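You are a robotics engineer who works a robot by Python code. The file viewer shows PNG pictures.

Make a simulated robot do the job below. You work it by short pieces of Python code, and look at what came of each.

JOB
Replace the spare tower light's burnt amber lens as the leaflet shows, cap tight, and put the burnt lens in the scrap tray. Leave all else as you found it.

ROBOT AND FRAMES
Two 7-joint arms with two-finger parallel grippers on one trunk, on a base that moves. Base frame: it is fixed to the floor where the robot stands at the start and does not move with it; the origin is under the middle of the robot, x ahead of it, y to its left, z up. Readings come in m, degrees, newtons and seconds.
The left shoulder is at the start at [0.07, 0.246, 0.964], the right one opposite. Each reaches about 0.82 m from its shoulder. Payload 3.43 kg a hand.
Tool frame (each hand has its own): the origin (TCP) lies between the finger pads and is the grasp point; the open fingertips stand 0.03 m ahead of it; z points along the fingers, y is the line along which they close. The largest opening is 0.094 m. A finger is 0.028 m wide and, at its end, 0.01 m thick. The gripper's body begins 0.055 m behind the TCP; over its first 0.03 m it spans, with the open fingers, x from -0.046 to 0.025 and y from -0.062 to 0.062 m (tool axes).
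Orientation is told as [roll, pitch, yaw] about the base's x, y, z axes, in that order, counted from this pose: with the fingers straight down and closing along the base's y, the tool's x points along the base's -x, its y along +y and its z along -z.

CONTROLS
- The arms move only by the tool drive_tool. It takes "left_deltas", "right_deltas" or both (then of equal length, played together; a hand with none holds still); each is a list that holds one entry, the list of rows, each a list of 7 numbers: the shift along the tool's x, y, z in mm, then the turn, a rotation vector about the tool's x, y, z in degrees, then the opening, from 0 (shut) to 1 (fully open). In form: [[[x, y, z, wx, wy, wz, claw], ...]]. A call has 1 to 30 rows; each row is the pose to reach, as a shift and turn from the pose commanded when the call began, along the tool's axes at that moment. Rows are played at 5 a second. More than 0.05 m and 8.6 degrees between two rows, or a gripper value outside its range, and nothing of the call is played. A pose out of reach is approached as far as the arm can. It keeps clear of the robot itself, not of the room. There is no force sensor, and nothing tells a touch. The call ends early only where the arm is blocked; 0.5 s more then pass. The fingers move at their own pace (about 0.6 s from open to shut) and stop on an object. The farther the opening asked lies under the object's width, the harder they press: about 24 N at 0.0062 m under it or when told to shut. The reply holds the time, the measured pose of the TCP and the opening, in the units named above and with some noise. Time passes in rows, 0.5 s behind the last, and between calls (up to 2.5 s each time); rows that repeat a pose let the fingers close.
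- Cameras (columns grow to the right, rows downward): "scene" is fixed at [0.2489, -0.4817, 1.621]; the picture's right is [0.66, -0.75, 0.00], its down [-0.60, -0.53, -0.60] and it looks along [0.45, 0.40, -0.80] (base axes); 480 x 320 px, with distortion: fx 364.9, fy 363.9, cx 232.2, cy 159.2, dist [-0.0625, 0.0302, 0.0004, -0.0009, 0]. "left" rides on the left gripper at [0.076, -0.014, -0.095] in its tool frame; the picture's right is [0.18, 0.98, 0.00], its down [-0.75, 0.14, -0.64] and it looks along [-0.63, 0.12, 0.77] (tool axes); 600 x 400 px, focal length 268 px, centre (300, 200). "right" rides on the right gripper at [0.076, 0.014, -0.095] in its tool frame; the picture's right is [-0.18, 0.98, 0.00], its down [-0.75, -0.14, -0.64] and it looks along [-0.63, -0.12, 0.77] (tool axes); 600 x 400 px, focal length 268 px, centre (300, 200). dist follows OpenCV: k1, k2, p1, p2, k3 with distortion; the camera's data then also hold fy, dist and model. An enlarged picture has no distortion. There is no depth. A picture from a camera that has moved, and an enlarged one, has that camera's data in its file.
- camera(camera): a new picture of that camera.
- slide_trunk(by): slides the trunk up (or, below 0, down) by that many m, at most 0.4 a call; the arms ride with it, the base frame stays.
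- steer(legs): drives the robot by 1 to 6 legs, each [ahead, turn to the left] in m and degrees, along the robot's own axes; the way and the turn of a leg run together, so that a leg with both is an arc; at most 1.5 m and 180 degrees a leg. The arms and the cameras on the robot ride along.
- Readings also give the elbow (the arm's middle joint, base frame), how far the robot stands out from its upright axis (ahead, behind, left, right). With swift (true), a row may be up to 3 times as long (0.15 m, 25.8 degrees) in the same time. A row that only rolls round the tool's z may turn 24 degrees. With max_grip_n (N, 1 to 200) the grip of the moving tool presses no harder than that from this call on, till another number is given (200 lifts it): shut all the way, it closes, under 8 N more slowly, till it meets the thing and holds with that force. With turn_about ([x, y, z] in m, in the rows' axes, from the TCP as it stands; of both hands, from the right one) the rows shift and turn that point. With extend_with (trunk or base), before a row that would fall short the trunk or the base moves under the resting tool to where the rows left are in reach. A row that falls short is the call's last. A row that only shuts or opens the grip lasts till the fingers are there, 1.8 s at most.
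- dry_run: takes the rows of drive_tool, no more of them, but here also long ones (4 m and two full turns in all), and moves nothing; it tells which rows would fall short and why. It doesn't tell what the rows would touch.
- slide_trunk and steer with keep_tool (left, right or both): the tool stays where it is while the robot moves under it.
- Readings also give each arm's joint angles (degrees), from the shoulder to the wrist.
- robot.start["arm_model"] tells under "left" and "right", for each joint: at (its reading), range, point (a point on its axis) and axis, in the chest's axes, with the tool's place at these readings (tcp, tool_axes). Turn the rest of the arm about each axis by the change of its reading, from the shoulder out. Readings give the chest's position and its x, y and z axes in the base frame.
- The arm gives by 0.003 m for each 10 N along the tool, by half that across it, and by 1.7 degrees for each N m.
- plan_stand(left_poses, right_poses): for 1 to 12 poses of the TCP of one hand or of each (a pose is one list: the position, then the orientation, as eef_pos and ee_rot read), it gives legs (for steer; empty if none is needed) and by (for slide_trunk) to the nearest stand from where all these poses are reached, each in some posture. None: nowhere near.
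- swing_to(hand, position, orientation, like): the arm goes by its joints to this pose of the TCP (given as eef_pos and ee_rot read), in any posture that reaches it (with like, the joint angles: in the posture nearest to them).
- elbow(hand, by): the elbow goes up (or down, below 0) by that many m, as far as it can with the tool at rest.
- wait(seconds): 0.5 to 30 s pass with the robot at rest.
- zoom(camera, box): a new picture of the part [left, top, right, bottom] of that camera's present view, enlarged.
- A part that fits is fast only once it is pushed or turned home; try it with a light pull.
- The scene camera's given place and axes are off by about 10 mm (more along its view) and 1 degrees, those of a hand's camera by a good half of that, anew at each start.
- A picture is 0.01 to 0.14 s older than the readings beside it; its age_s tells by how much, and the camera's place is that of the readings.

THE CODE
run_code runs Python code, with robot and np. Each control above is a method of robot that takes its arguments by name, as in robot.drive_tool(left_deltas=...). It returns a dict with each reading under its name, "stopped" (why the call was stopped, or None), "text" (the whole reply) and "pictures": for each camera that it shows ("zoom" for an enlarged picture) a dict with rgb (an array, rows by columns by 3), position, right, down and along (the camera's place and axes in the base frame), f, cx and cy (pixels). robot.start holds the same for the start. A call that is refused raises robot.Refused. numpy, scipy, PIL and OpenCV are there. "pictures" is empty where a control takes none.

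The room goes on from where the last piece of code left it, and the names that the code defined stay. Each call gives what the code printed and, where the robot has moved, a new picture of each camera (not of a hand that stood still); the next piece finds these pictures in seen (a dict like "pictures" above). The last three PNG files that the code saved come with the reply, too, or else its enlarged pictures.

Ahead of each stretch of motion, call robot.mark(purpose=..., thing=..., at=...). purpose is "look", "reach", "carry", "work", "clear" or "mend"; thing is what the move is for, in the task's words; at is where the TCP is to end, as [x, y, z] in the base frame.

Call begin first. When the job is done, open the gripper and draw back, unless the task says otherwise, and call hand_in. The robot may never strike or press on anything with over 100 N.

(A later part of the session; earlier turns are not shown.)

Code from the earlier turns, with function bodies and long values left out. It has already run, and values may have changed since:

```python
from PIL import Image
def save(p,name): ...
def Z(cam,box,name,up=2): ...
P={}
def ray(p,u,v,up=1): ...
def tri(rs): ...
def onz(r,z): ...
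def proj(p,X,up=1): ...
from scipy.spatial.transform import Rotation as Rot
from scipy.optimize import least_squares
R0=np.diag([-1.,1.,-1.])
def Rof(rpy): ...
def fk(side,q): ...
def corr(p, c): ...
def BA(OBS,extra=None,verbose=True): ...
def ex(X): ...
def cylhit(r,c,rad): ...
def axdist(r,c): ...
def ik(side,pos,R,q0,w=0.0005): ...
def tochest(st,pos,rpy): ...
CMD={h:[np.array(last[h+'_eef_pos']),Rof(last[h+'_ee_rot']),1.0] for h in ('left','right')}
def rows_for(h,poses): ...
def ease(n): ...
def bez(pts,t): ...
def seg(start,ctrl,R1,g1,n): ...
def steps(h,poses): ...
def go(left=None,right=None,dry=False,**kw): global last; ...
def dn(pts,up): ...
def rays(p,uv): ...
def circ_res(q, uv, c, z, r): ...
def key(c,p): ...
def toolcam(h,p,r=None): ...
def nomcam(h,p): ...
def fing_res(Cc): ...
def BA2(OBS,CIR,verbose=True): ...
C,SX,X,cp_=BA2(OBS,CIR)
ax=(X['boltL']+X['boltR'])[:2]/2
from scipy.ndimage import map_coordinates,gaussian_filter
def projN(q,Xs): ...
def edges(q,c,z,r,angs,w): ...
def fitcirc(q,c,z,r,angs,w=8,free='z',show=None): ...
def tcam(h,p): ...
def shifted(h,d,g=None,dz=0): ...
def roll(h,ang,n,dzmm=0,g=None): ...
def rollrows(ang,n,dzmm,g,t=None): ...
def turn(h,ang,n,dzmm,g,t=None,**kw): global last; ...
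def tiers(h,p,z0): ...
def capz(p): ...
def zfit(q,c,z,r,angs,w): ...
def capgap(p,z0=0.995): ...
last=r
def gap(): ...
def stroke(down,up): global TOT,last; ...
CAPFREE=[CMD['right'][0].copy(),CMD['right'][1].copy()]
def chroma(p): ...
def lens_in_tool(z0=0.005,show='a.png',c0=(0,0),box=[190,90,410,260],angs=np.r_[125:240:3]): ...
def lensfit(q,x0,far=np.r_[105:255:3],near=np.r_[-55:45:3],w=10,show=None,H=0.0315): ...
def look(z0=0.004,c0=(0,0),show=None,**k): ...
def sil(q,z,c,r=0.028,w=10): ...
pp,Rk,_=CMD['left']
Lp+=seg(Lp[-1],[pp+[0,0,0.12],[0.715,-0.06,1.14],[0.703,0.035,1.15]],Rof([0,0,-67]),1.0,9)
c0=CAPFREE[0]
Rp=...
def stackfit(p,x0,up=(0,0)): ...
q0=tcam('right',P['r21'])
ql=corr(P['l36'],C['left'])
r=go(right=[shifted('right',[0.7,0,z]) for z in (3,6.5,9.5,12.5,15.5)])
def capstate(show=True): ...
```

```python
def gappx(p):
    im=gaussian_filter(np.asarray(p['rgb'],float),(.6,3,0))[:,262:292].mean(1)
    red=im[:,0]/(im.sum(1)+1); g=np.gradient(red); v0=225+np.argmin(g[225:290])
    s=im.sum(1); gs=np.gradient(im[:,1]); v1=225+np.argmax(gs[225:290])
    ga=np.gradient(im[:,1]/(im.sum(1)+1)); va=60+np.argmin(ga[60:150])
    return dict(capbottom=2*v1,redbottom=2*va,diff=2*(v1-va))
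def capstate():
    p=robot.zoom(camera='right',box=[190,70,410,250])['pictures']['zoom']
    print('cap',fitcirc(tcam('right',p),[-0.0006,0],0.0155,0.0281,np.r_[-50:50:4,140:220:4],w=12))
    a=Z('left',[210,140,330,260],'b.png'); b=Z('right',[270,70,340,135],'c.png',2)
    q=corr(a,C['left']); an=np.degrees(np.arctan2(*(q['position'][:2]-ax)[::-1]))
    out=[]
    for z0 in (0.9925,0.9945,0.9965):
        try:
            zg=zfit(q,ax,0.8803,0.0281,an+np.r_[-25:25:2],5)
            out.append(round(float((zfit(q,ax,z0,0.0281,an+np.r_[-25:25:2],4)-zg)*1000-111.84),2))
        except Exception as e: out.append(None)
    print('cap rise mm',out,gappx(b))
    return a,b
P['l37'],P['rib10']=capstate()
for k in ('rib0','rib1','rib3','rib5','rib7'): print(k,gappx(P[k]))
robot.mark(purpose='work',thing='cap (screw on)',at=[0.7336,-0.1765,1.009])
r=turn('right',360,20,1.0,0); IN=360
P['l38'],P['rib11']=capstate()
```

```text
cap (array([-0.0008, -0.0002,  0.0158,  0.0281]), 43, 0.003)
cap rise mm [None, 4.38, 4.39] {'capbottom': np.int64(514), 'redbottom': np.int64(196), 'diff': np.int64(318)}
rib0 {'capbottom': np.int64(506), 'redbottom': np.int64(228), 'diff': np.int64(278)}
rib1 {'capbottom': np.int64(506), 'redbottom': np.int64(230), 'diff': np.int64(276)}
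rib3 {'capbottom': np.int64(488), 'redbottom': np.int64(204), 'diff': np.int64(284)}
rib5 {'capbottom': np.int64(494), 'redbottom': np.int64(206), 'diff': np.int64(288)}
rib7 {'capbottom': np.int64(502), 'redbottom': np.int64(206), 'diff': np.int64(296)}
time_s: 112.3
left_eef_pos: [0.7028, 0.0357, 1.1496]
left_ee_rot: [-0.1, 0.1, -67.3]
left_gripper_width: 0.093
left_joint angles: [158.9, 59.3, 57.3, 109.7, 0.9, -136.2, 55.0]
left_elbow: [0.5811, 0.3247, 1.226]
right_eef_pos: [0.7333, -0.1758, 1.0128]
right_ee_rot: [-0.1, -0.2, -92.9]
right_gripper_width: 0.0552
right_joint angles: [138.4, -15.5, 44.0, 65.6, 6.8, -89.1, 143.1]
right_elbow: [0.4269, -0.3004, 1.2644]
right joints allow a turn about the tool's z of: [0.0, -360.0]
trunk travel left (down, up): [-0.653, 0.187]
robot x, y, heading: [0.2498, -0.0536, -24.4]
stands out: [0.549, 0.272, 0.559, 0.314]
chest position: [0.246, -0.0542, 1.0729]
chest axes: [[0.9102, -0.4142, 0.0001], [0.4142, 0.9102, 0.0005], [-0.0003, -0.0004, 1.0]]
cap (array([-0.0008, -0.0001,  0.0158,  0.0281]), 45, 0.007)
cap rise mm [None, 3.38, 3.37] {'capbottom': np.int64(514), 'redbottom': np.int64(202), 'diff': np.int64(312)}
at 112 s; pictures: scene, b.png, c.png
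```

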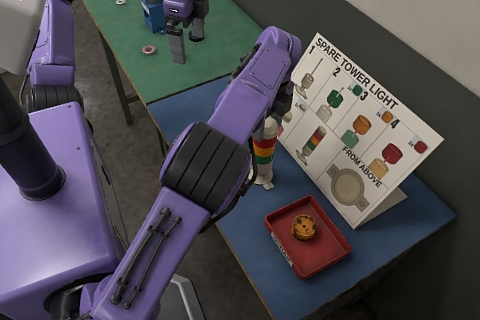

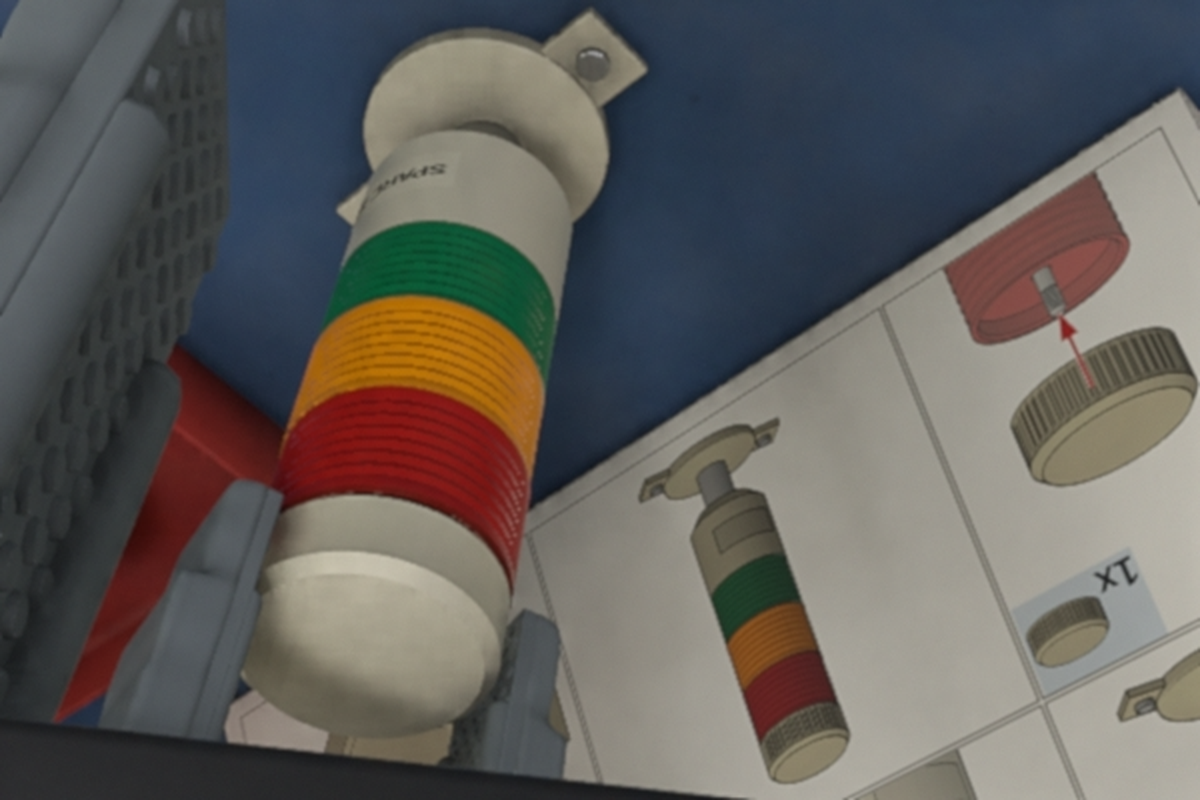

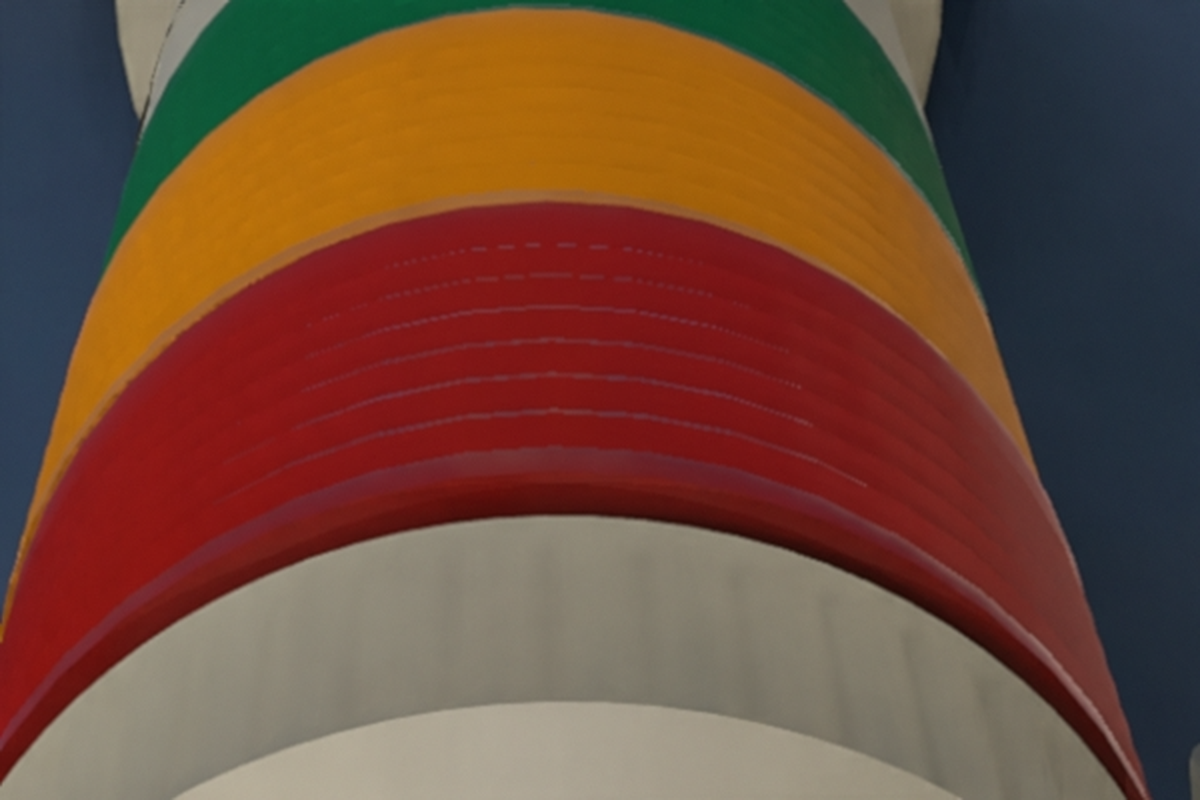

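```python
def regrip(dz,back=360):
    global last
    rows=[[0,0,dz,0,0,0,0.76]]+[[0,0,dz,0,0,float(-back*t),0.76] for t in ease(max(4,int(np.ceil(back/19))))]+[[0,0,dz,0,0,float(-back),0.0]]
    r=robot.drive_tool(right_deltas=[rows]); last=r; CMD['right']=shifted('right',[0,0,dz],0,-back)
    p=robot.zoom(camera='right',box=[190,70,410,250])['pictures']['zoom']
    x=fitcirc(tcam('right',p),[-0.0006,0],0.0165,0.0281,np.r_[-50:50:4,140:220:4],w=14)
    print('regrip',r['right_eef_pos'],r['right_ee_rot'],r['right_gripper_width'],r['stopped'],r['right_joint angles'],x)
    assert r['stopped'] is None and 0.053<r['right_gripper_width']<0.057 and 0.0148<x[0][2]<0.020
    return x[0]
def screw(ang,dz,n=None):
    global last,IN
    r=robot.drive_tool(right_deltas=rollrows(ang,n or int(np.ceil(ang/19)),dz,0)); last=r; CMD['right']=shifted('right',[0,0,dz],0,ang); IN+=ang
    print('in',IN,r['right_eef_pos'],r['right_ee_rot'],r['right_gripper_width'],r['stopped'],r['right_joint angles'])
    assert r['stopped'] is None
x=regrip(-3.0); screw(360,1.2); a,b=capstate()
x=regrip(float(np.clip((x[2]-0.0168)*1000,-1,1))); screw(360,1.2); P['l39'],P['rib12']=capstate()
```

```text
regrip [0.7335, -0.1752, 1.0149] [-0.2, -0.1, -92.9] 0.0548 None [89.4, -6.3, 115.8, 65.1, -41.1, -149.1, -161.7] (array([-0.0016, -0.0001,  0.0181,  0.0281]), 44, 0.006)
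in 720 [0.7332, -0.1753, 1.0134] [-0.2, 0.2, -93.0] 0.0549 None [138.2, -15.0, 44.7, 65.7, 6.3, -89.3, 143.5]
cap (array([-0.0014, -0.0001,  0.0179,  0.0281]), 45, 0.007)
cap rise mm [2.33, 2.33, 2.34] {'capbottom': np.int64(510), 'redbottom': np.int64(214), 'diff': np.int64(296)}
regrip [0.7331, -0.1739, 1.0111] [-0.4, -0.1, -92.9] 0.0548 None [87.5, -6.8, 117.1, 65.4, -42.1, -150.4, -160.7] (array([-0.0029, -0.0002,  0.0156,  0.0281]), 45, 0.009)
in 1080 [0.7335, -0.1744, 1.0111] [-0.4, -0.1, -93.0] 0.0548 None [137.7, -15.4, 44.4, 65.4, 6.4, -89.2, 143.4]
cap (array([-0.0028, -0.0002,  0.0159,  0.0281]), 44, 0.005)
cap rise mm [0.94, 0.93, None] {'capbottom': np.int64(564), 'redbottom': np.int64(274), 'diff': np.int64(290)}
at 132 s; pictures: scene, b.png, c.png
```

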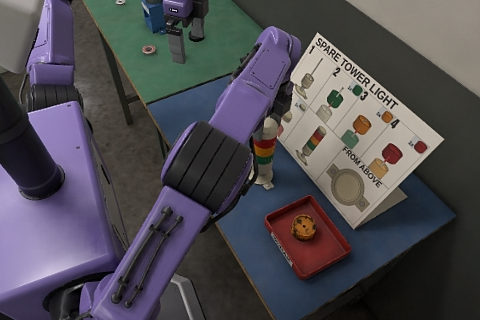

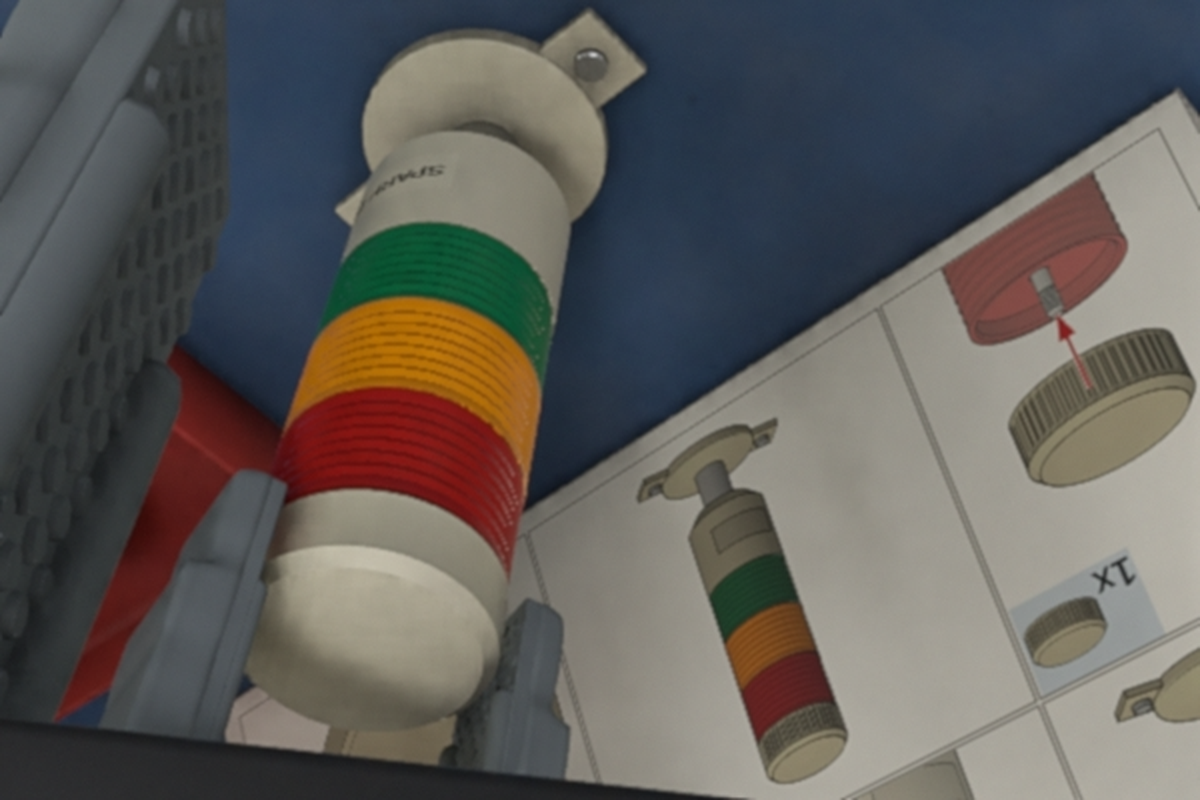

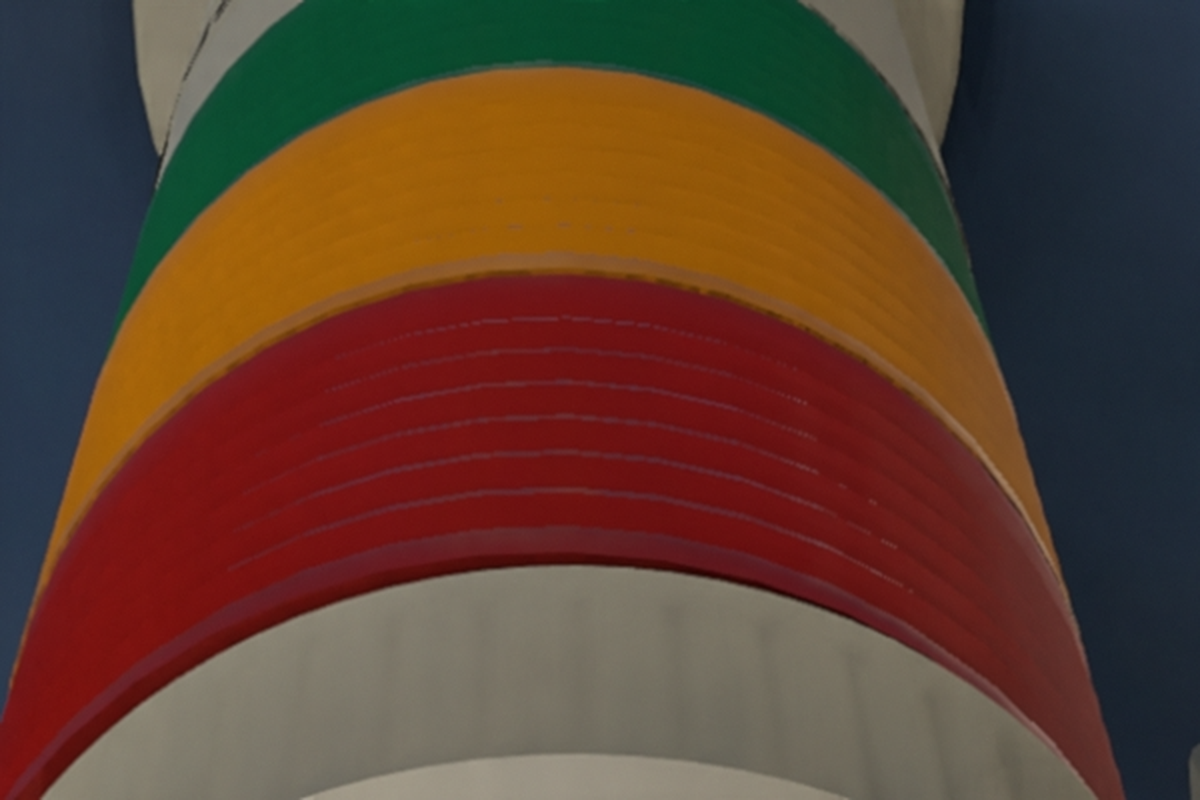

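```python
def regrip(d,back=360):
    global last
    d=[float(v) for v in d]
    rows=[[*d,0,0,0,0.76]]+[[*d,0,0,float(-back*t),0.76] for t in ease(max(4,int(np.ceil(back/19))))]+[[*d,0,0,float(-back),0.0]]
    r=robot.drive_tool(right_deltas=[rows]); last=r; CMD['right']=shifted('right',d,0,-back)
    p=robot.zoom(camera='right',box=[190,70,410,250])['pictures']['zoom']
    x=fitcirc(tcam('right',p),[-0.0006,0],0.0165,0.0281,np.r_[-50:50:4,140:220:4],w=14)
    print('regrip',r['right_eef_pos'],r['right_ee_rot'],r['right_gripper_width'],r['stopped'],r['right_joint angles'],x)
    assert r['stopped'] is None and 0.053<r['right_gripper_width']<0.057 and 0.0148<x[0][2]<0.020
    return x[0]
x=regrip([-2.0,0,-1.4]); P['rib13']=Z('right',[270,70,340,135],'a.png',2)
screw(360,1.0); P['l40'],P['rib14']=capstate()
```

```text
regrip [0.7332, -0.1767, 1.0115] [-0.1, 0.1, -93.1] 0.0548 None [87.0, -6.4, 117.7, 66.0, -42.1, -151.2, -160.1] (array([ 0.0006, -0.0001,  0.0174,  0.0281]), 44, 0.002)
in 1440 [0.7328, -0.1771, 1.0118] [0.2, 0.0, -92.8] 0.0548 None [137.9, -14.5, 45.0, 66.2, 5.2, -88.8, 143.5]
cap (array([ 0.0005, -0.0001,  0.0174,  0.0281]), 45, 0.009)
cap rise mm [0.51, None, 6.55] {'capbottom': np.int64(466), 'redbottom': np.int64(206), 'diff': np.int64(260)}
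at 142 s; pictures: scene, right, a.png, b.png, c.png
```

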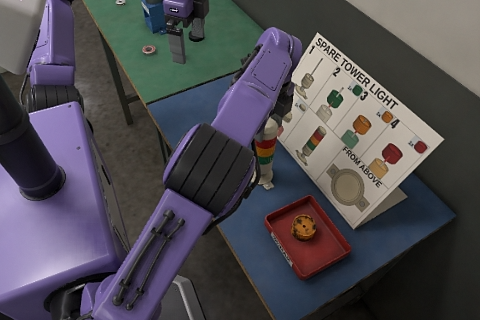

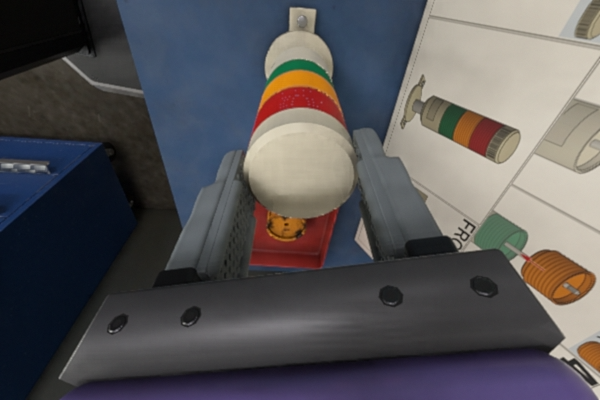

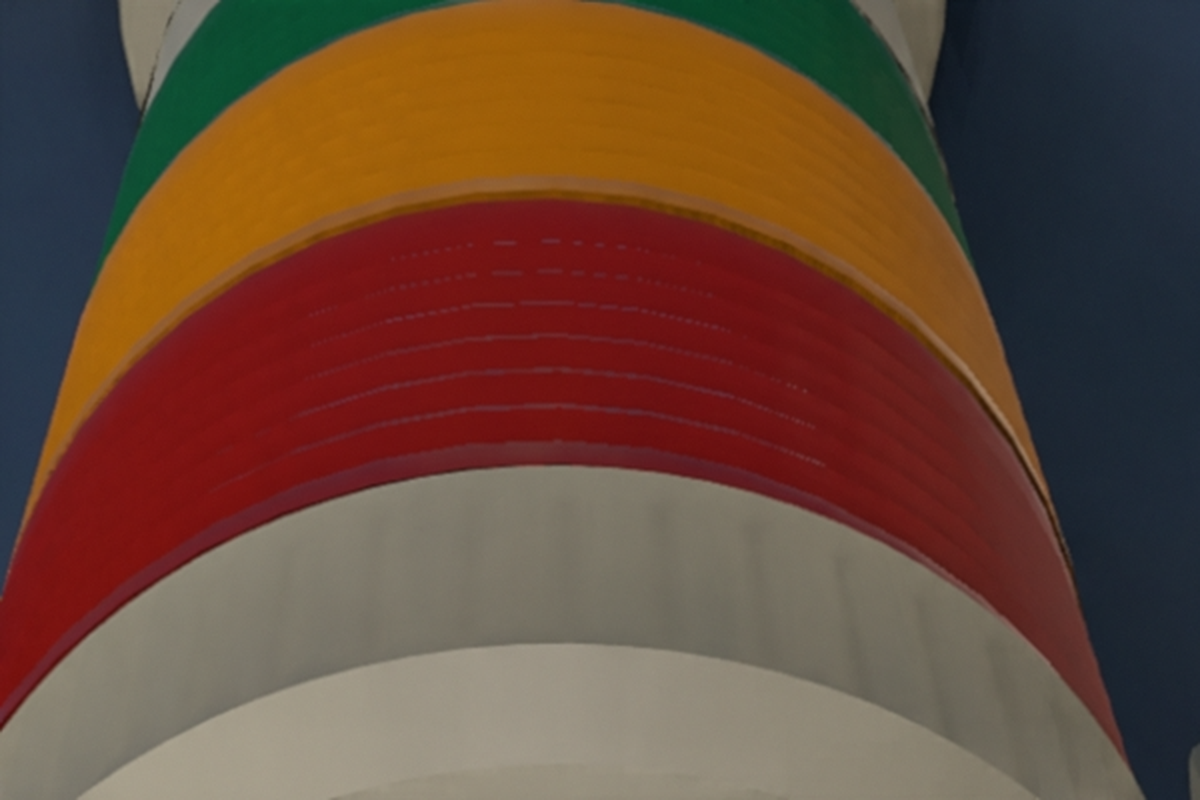

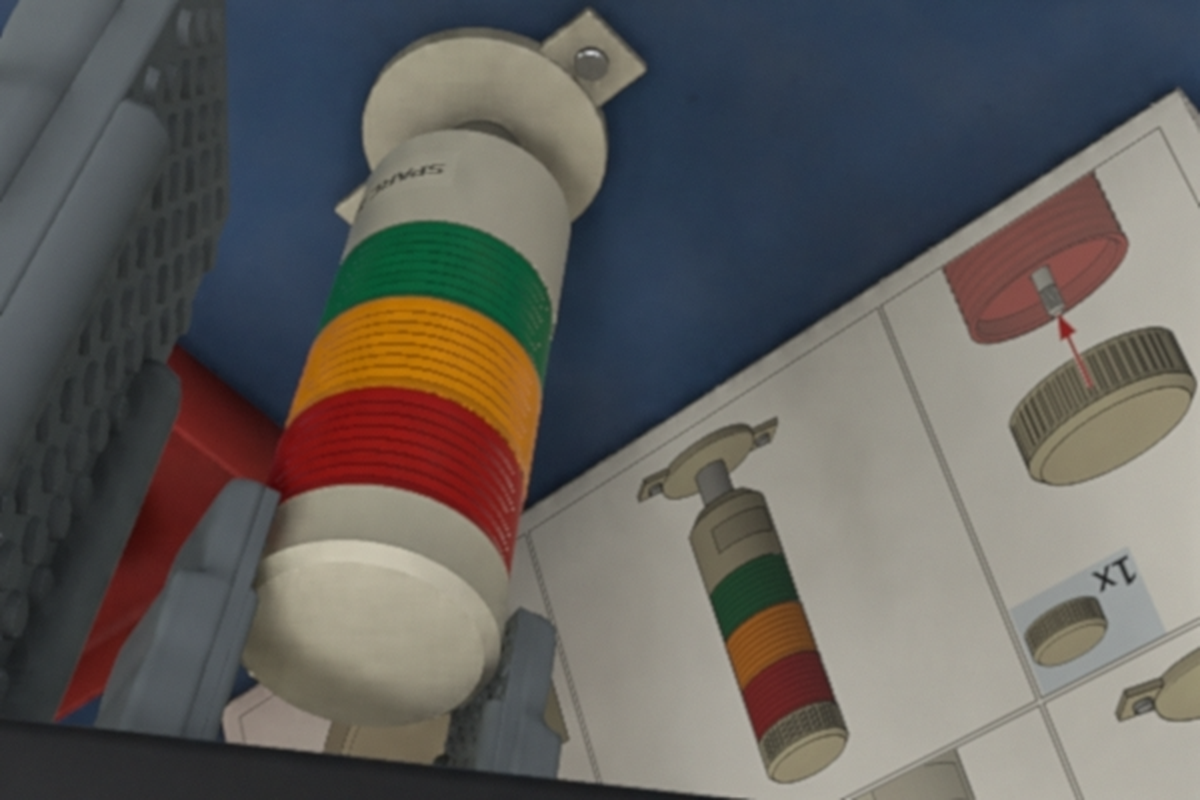

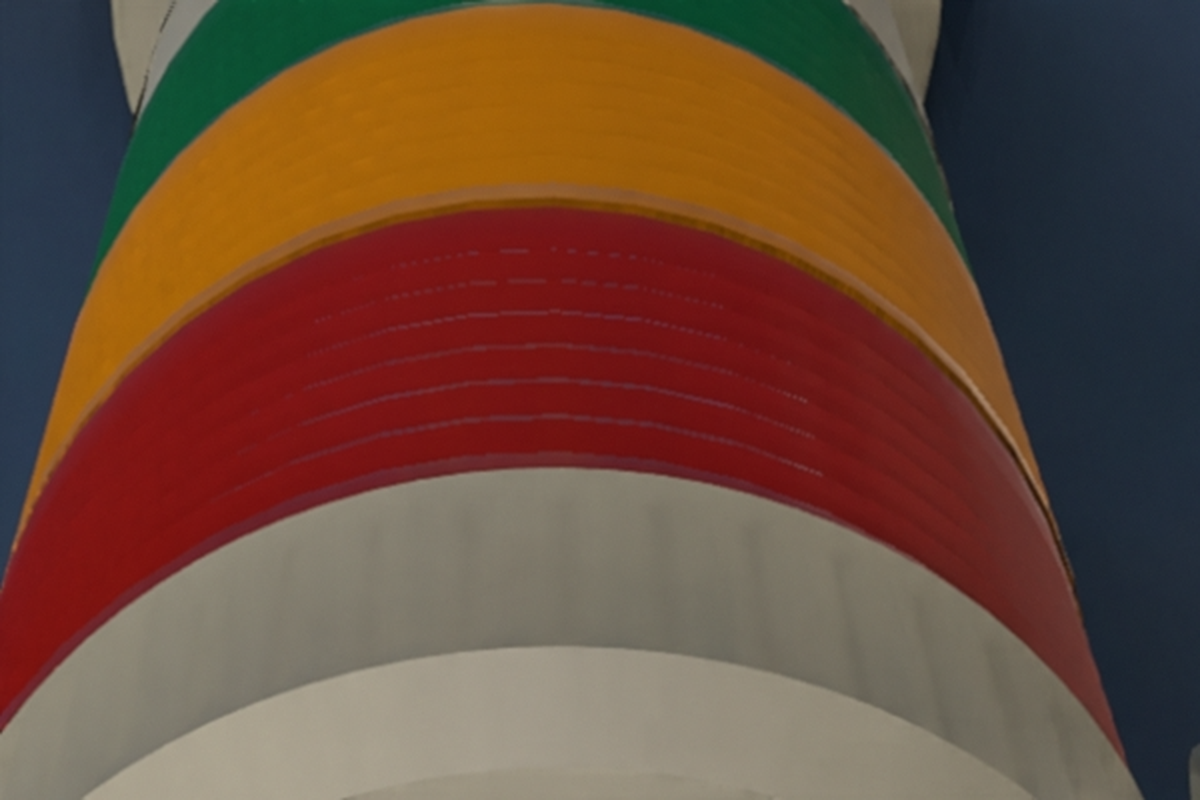

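```python
def ribs(p):
    # brightness round the cap's side, by angle in the tool frame
    q=tcam('right',p); a=np.radians(np.arange(-28,40,0.1)); prof=0
    im=gaussian_filter(np.asarray(p['rgb'],float).mean(2),1)
    for z in np.arange(0.003,0.012,0.0005):
        uv=projN(q,np.c_[CX[0]+0.0281*np.cos(a),CX[1]+0.0281*np.sin(a),np.full(len(a),CX[2]+z)])
        prof=prof+map_coordinates(im,[uv[:,1],uv[:,0]],order=1,mode='nearest')
    prof=prof/gaussian_filter(prof,40)-1
    best=max((abs((prof*np.exp(1j*n*a)).mean()),n) for n in (45,46,47,48,49,50))
    c=(prof*np.exp(1j*48*a)).mean()
    return round(float(np.degrees(np.angle(c))/48),2),round(float(abs(c))*1000,1),best[1]
def tight(name='c.png'):
    global CX
    p=robot.zoom(camera='right',box=[190,70,410,250])['pictures']['zoom']
    CX=fitcirc(tcam('right',p),[0,0],0.0174,0.0281,np.r_[-50:50:4,140:220:4],w=14)[0]
    b=Z('right',[270,70,340,135],name,2)
    yawc=Rot.from_matrix(CMD['right'][1]@R0).as_euler('xyz',degrees=True)[2]
    a=robot.zoom(camera='left',box=[210,140,330,260])['pictures']['zoom']
    q=corr(a,C['left']); an=np.degrees(np.arctan2(*(q['position'][:2]-ax)[::-1]))
    try: rise=(zfit(q,ax,0.9922,0.0281,an+np.r_[-25:25:2],4)-zfit(q,ax,0.8803,0.0281,an+np.r_[-25:25:2],5))*1000-111.84
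    except Exception: rise=np.nan
    print('  cap',CX[:3]*1000,'ribs',ribs(b),'lag',round((last['right_ee_rot'][2]-yawc+180)%360-180,2),'rise',round(rise,2))
tight()
x=regrip([0.3,0,0],back=270); tight('a.png')
screw(110,0.4); tight('c.png')
```

```text
cap [ 0.4971 -0.1208 17.3845] ribs (-0.55, 4.0, 48) lag 0.2 rise 0.52
regrip [0.7338, -0.1747, 1.0132] [-0.1, -0.1, 177.1] 0.0548 None [96.3, -3.0, 104.2, 65.7, -40.8, -132.9, -83.0] (array([-0.0027, -0.0002,  0.0185,  0.0281]), 41, 0.038)
  cap [-2.6848 -0.2252 18.5054] ribs (-0.17, 17.0, 50) lag 0.1 rise -0.38
in 1550 [0.7333, -0.1763, 1.0113] [0.0, 0.1, 68.0] 0.0555 None [114.7, -2.2, 79.5, 66.1, -27.4, -109.8, 9.0]
  cap [-2.7042 -0.1491 18.2402] ribs (-3.48, 12.7, 50) lag 1.0 rise 0.31
at 148 s; pictures: scene, right, a.png, c.png
```

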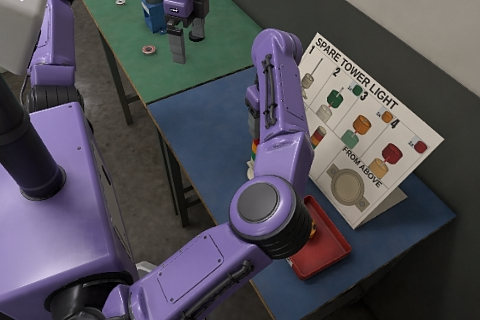

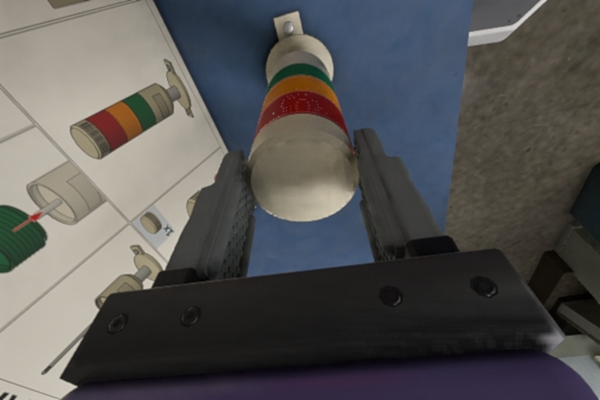

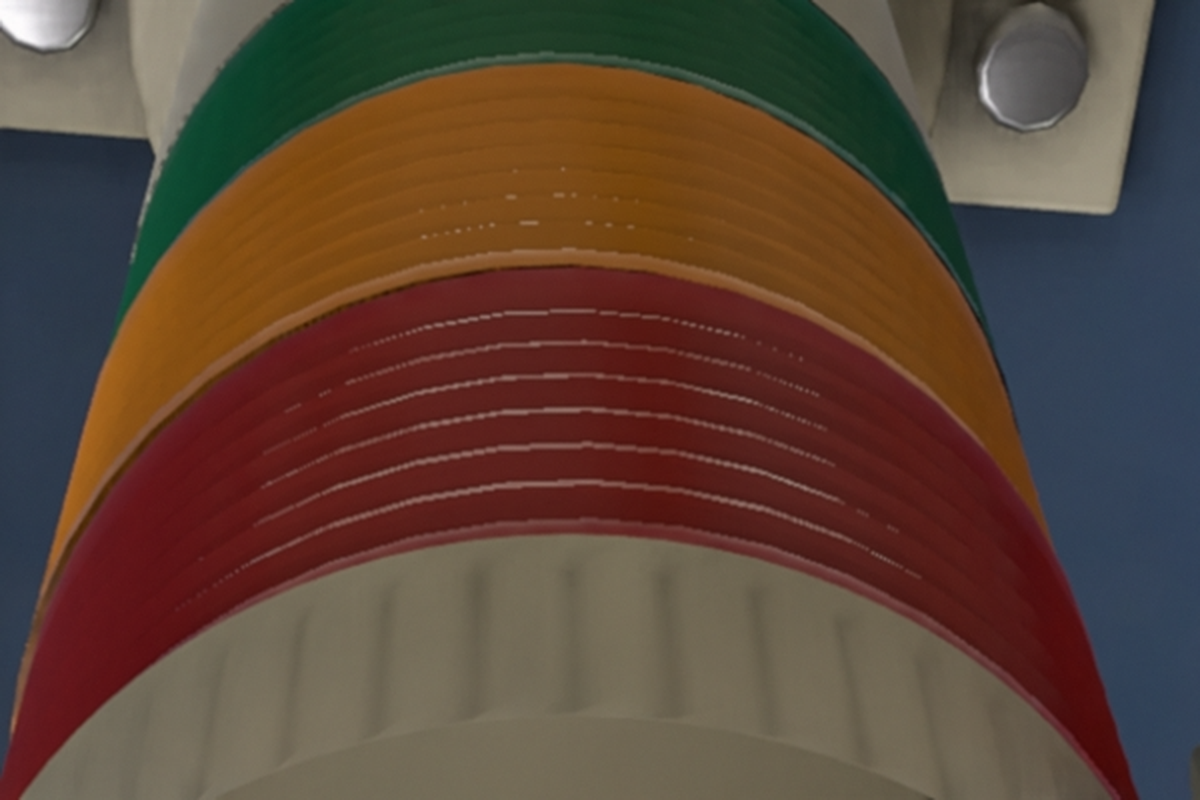

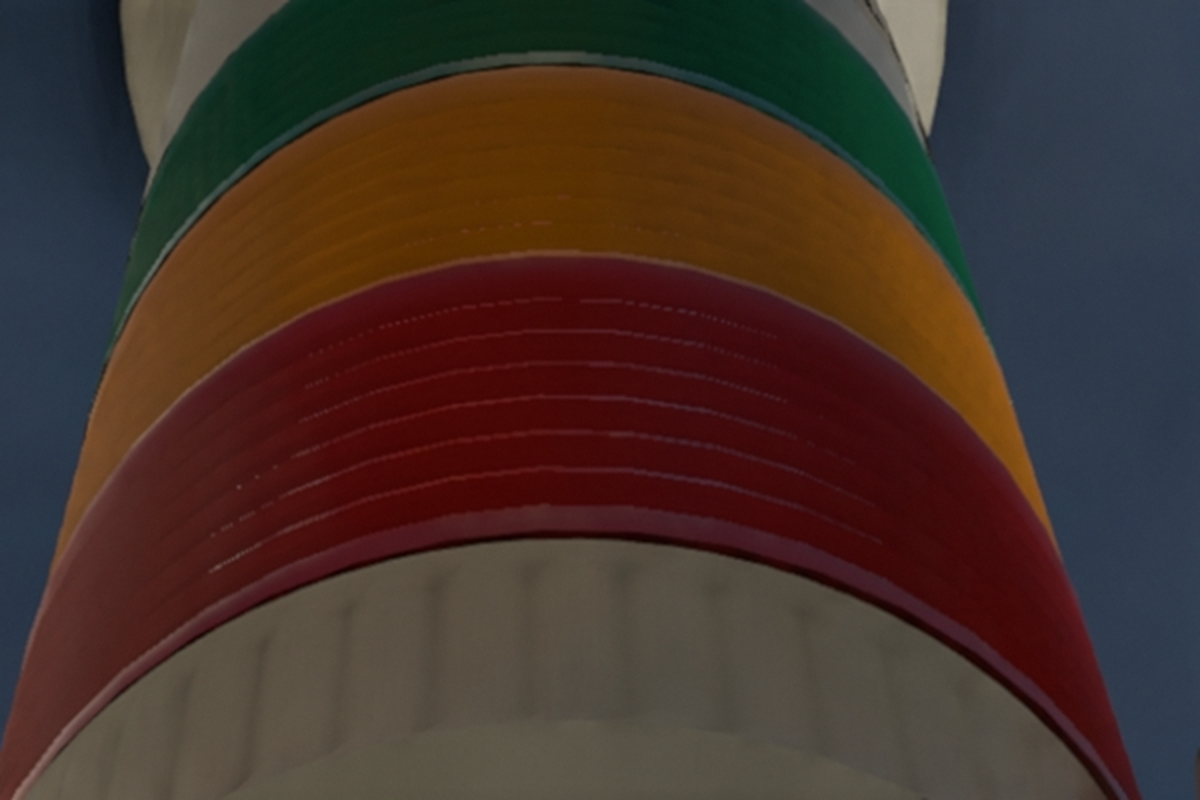

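```python
P['t0']=robot.zoom(camera='right',box=[270,70,340,135])['pictures']['zoom']
screw(18,0.0,n=4); tight('c.png')
P['t1']=robot.zoom(camera='right',box=[270,70,340,135])['pictures']['zoom']
im=np.concatenate([np.asarray(P['t0']['rgb'])[250:400],np.asarray(P['t1']['rgb'])[250:400]],0)
Image.fromarray(np.clip(im*2.0,0,255).astype(np.uint8)).resize((1200,600),Image.LANCZOS).save('a.png')
Z('left',[210,140,330,260],'b.png')
```

```text
in 1568 [0.7331, -0.176, 1.0114] [0.1, 0.0, 50.9] 0.0546 None [117.0, -2.9, 75.8, 65.8, -25.0, -106.8, 23.5]
  cap [-2.5651 -0.0477 18.4729] ribs (1.74, 10.9, 49) lag 1.9 rise 0.16
at 150 s; pictures: scene, right, c.png, a.png, b.png
```

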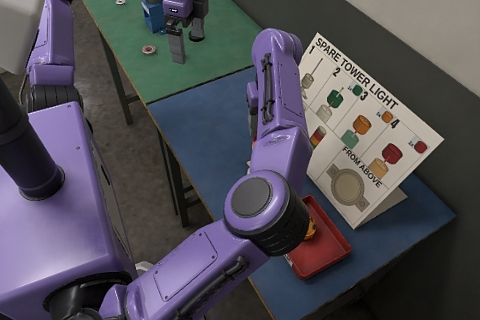

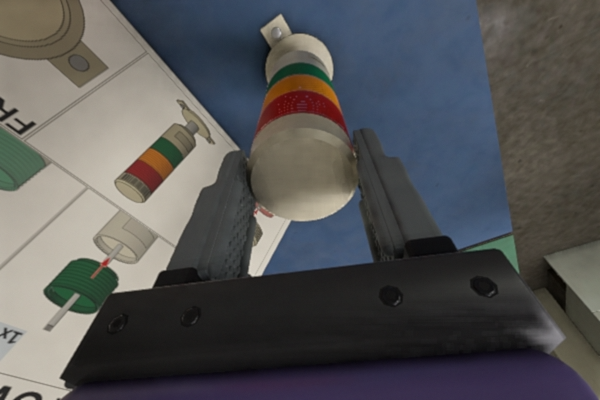

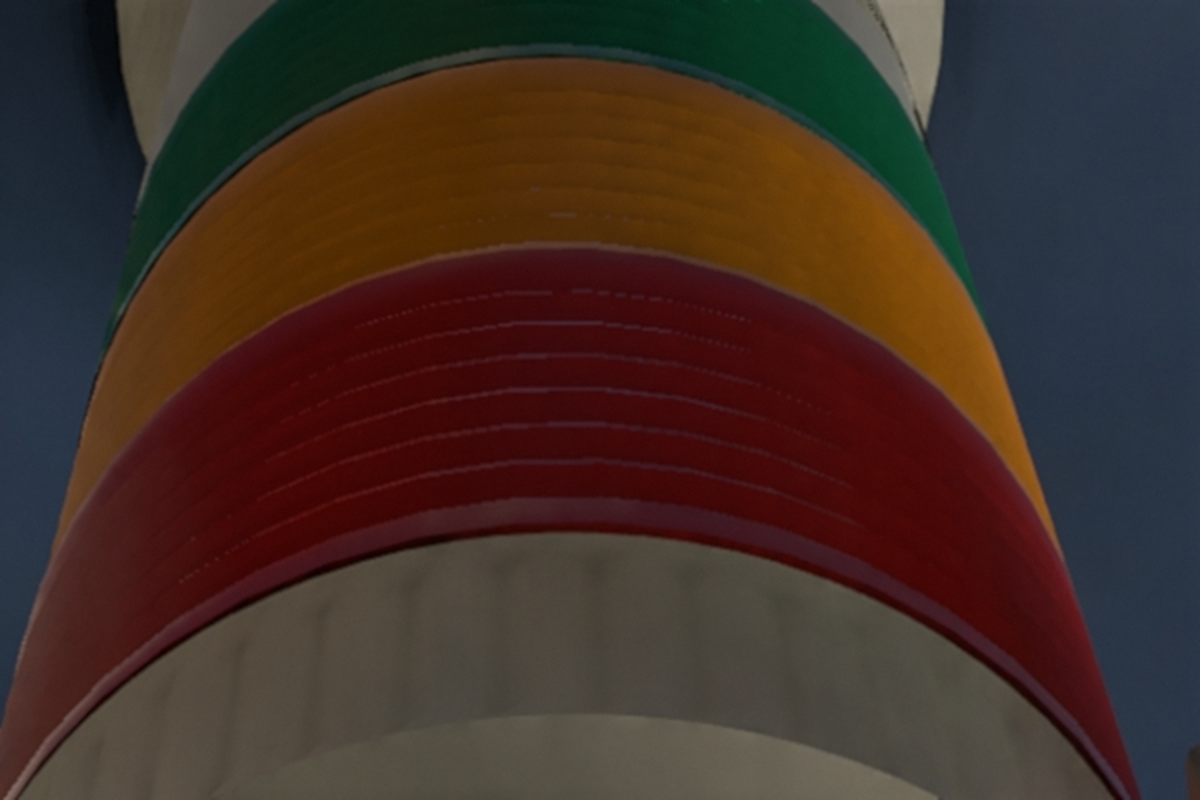

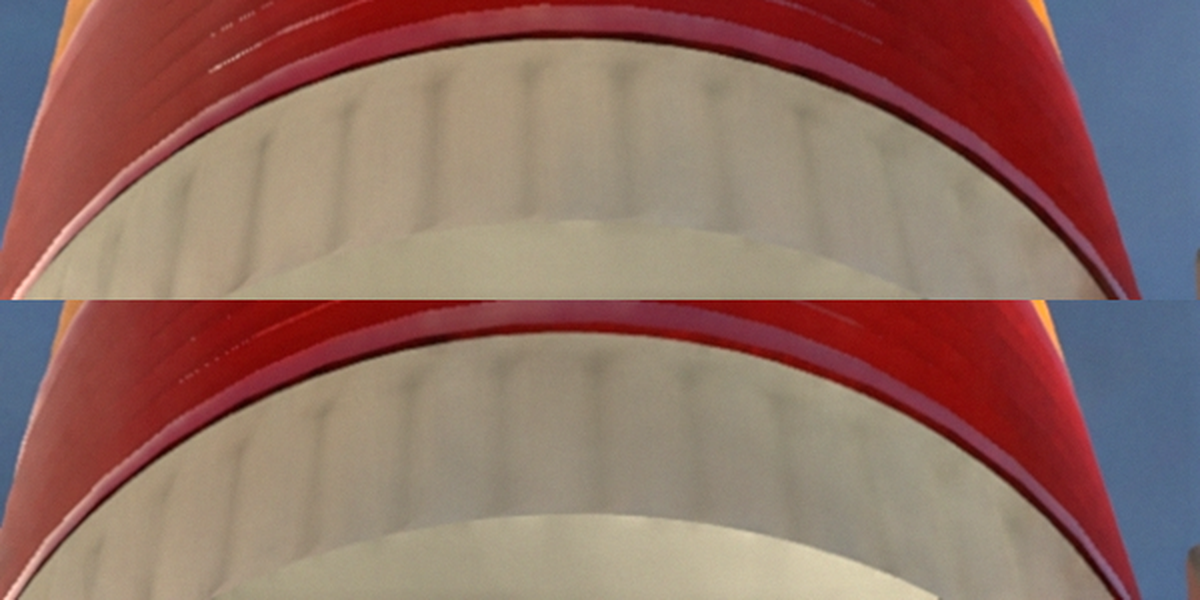

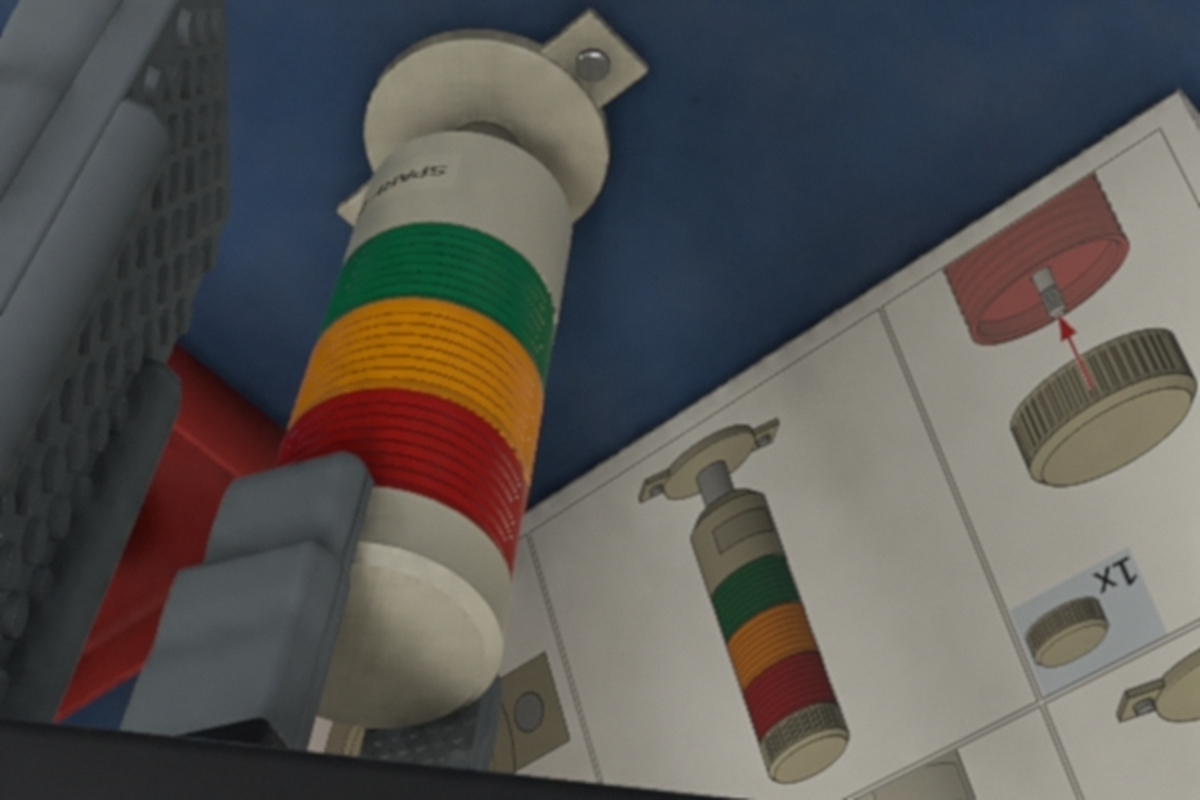

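```python
pp,Rk,_=CMD['right']
robot.mark(purpose='clear',thing='tower light cap',at=[0.59,-0.38,1.13])
Rp=[[pp,Rk,0.85]]+[[pp+[0,0,d],Rk,1.0] for d in (0.014,0.038)]
Rp+=seg(Rp[-1],[pp+[0,0,0.10],[0.64,-0.31,1.13],[0.59,-0.38,1.13]],Rof([0,0,45]),1.0,9)
r=go(right=Rp,dry=True)
if 'every row' in r['text'] and steps('right',Rp)[0]<0.05:
    r=go(right=Rp)
    P['f1']=Z('left',[200,135,300,265],'a.png')
    P['f2']=Z('scene',[235,108,295,195],'b.png',3)
    P['f3']=Z('right',[200,0,500,260],'c.png')
    q=corr(P['f1'],C['left']); an=np.degrees(np.arctan2(*(q['position'][:2]-ax)[::-1]))
    zs=[zfit(q,ax,z,0.0281,an+np.r_[-25:25:2],4) for z in (0.9922,0.9761,0.9444,0.9116,0.8803)]
    print('heights now',((np.array(zs)-zs[-1])*1000).round(2),'as found 111.84 95.72 64.06 31.36')
```

```text
{'right': (np.float64(0.04459782711962323), np.float64(0.5541838134430761))}
every row is in reach
right cmd [ 0.59 -0.38  1.13] got [0.5897, -0.3776, 1.1324] [-0.1, -0.4, 45.2] w 0.0935 q [136.0, 39.6, 74.4, 96.4, -9.8, -125.5, 30.0]
t 152.8 stopped None chest [0.2457, -0.0536, 1.0729]
heights now [112.35  95.89  64.6   31.34   0.  ] as found 111.84 95.72 64.06 31.36
at 153 s; pictures: scene, right, a.png, b.png, c.png
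```

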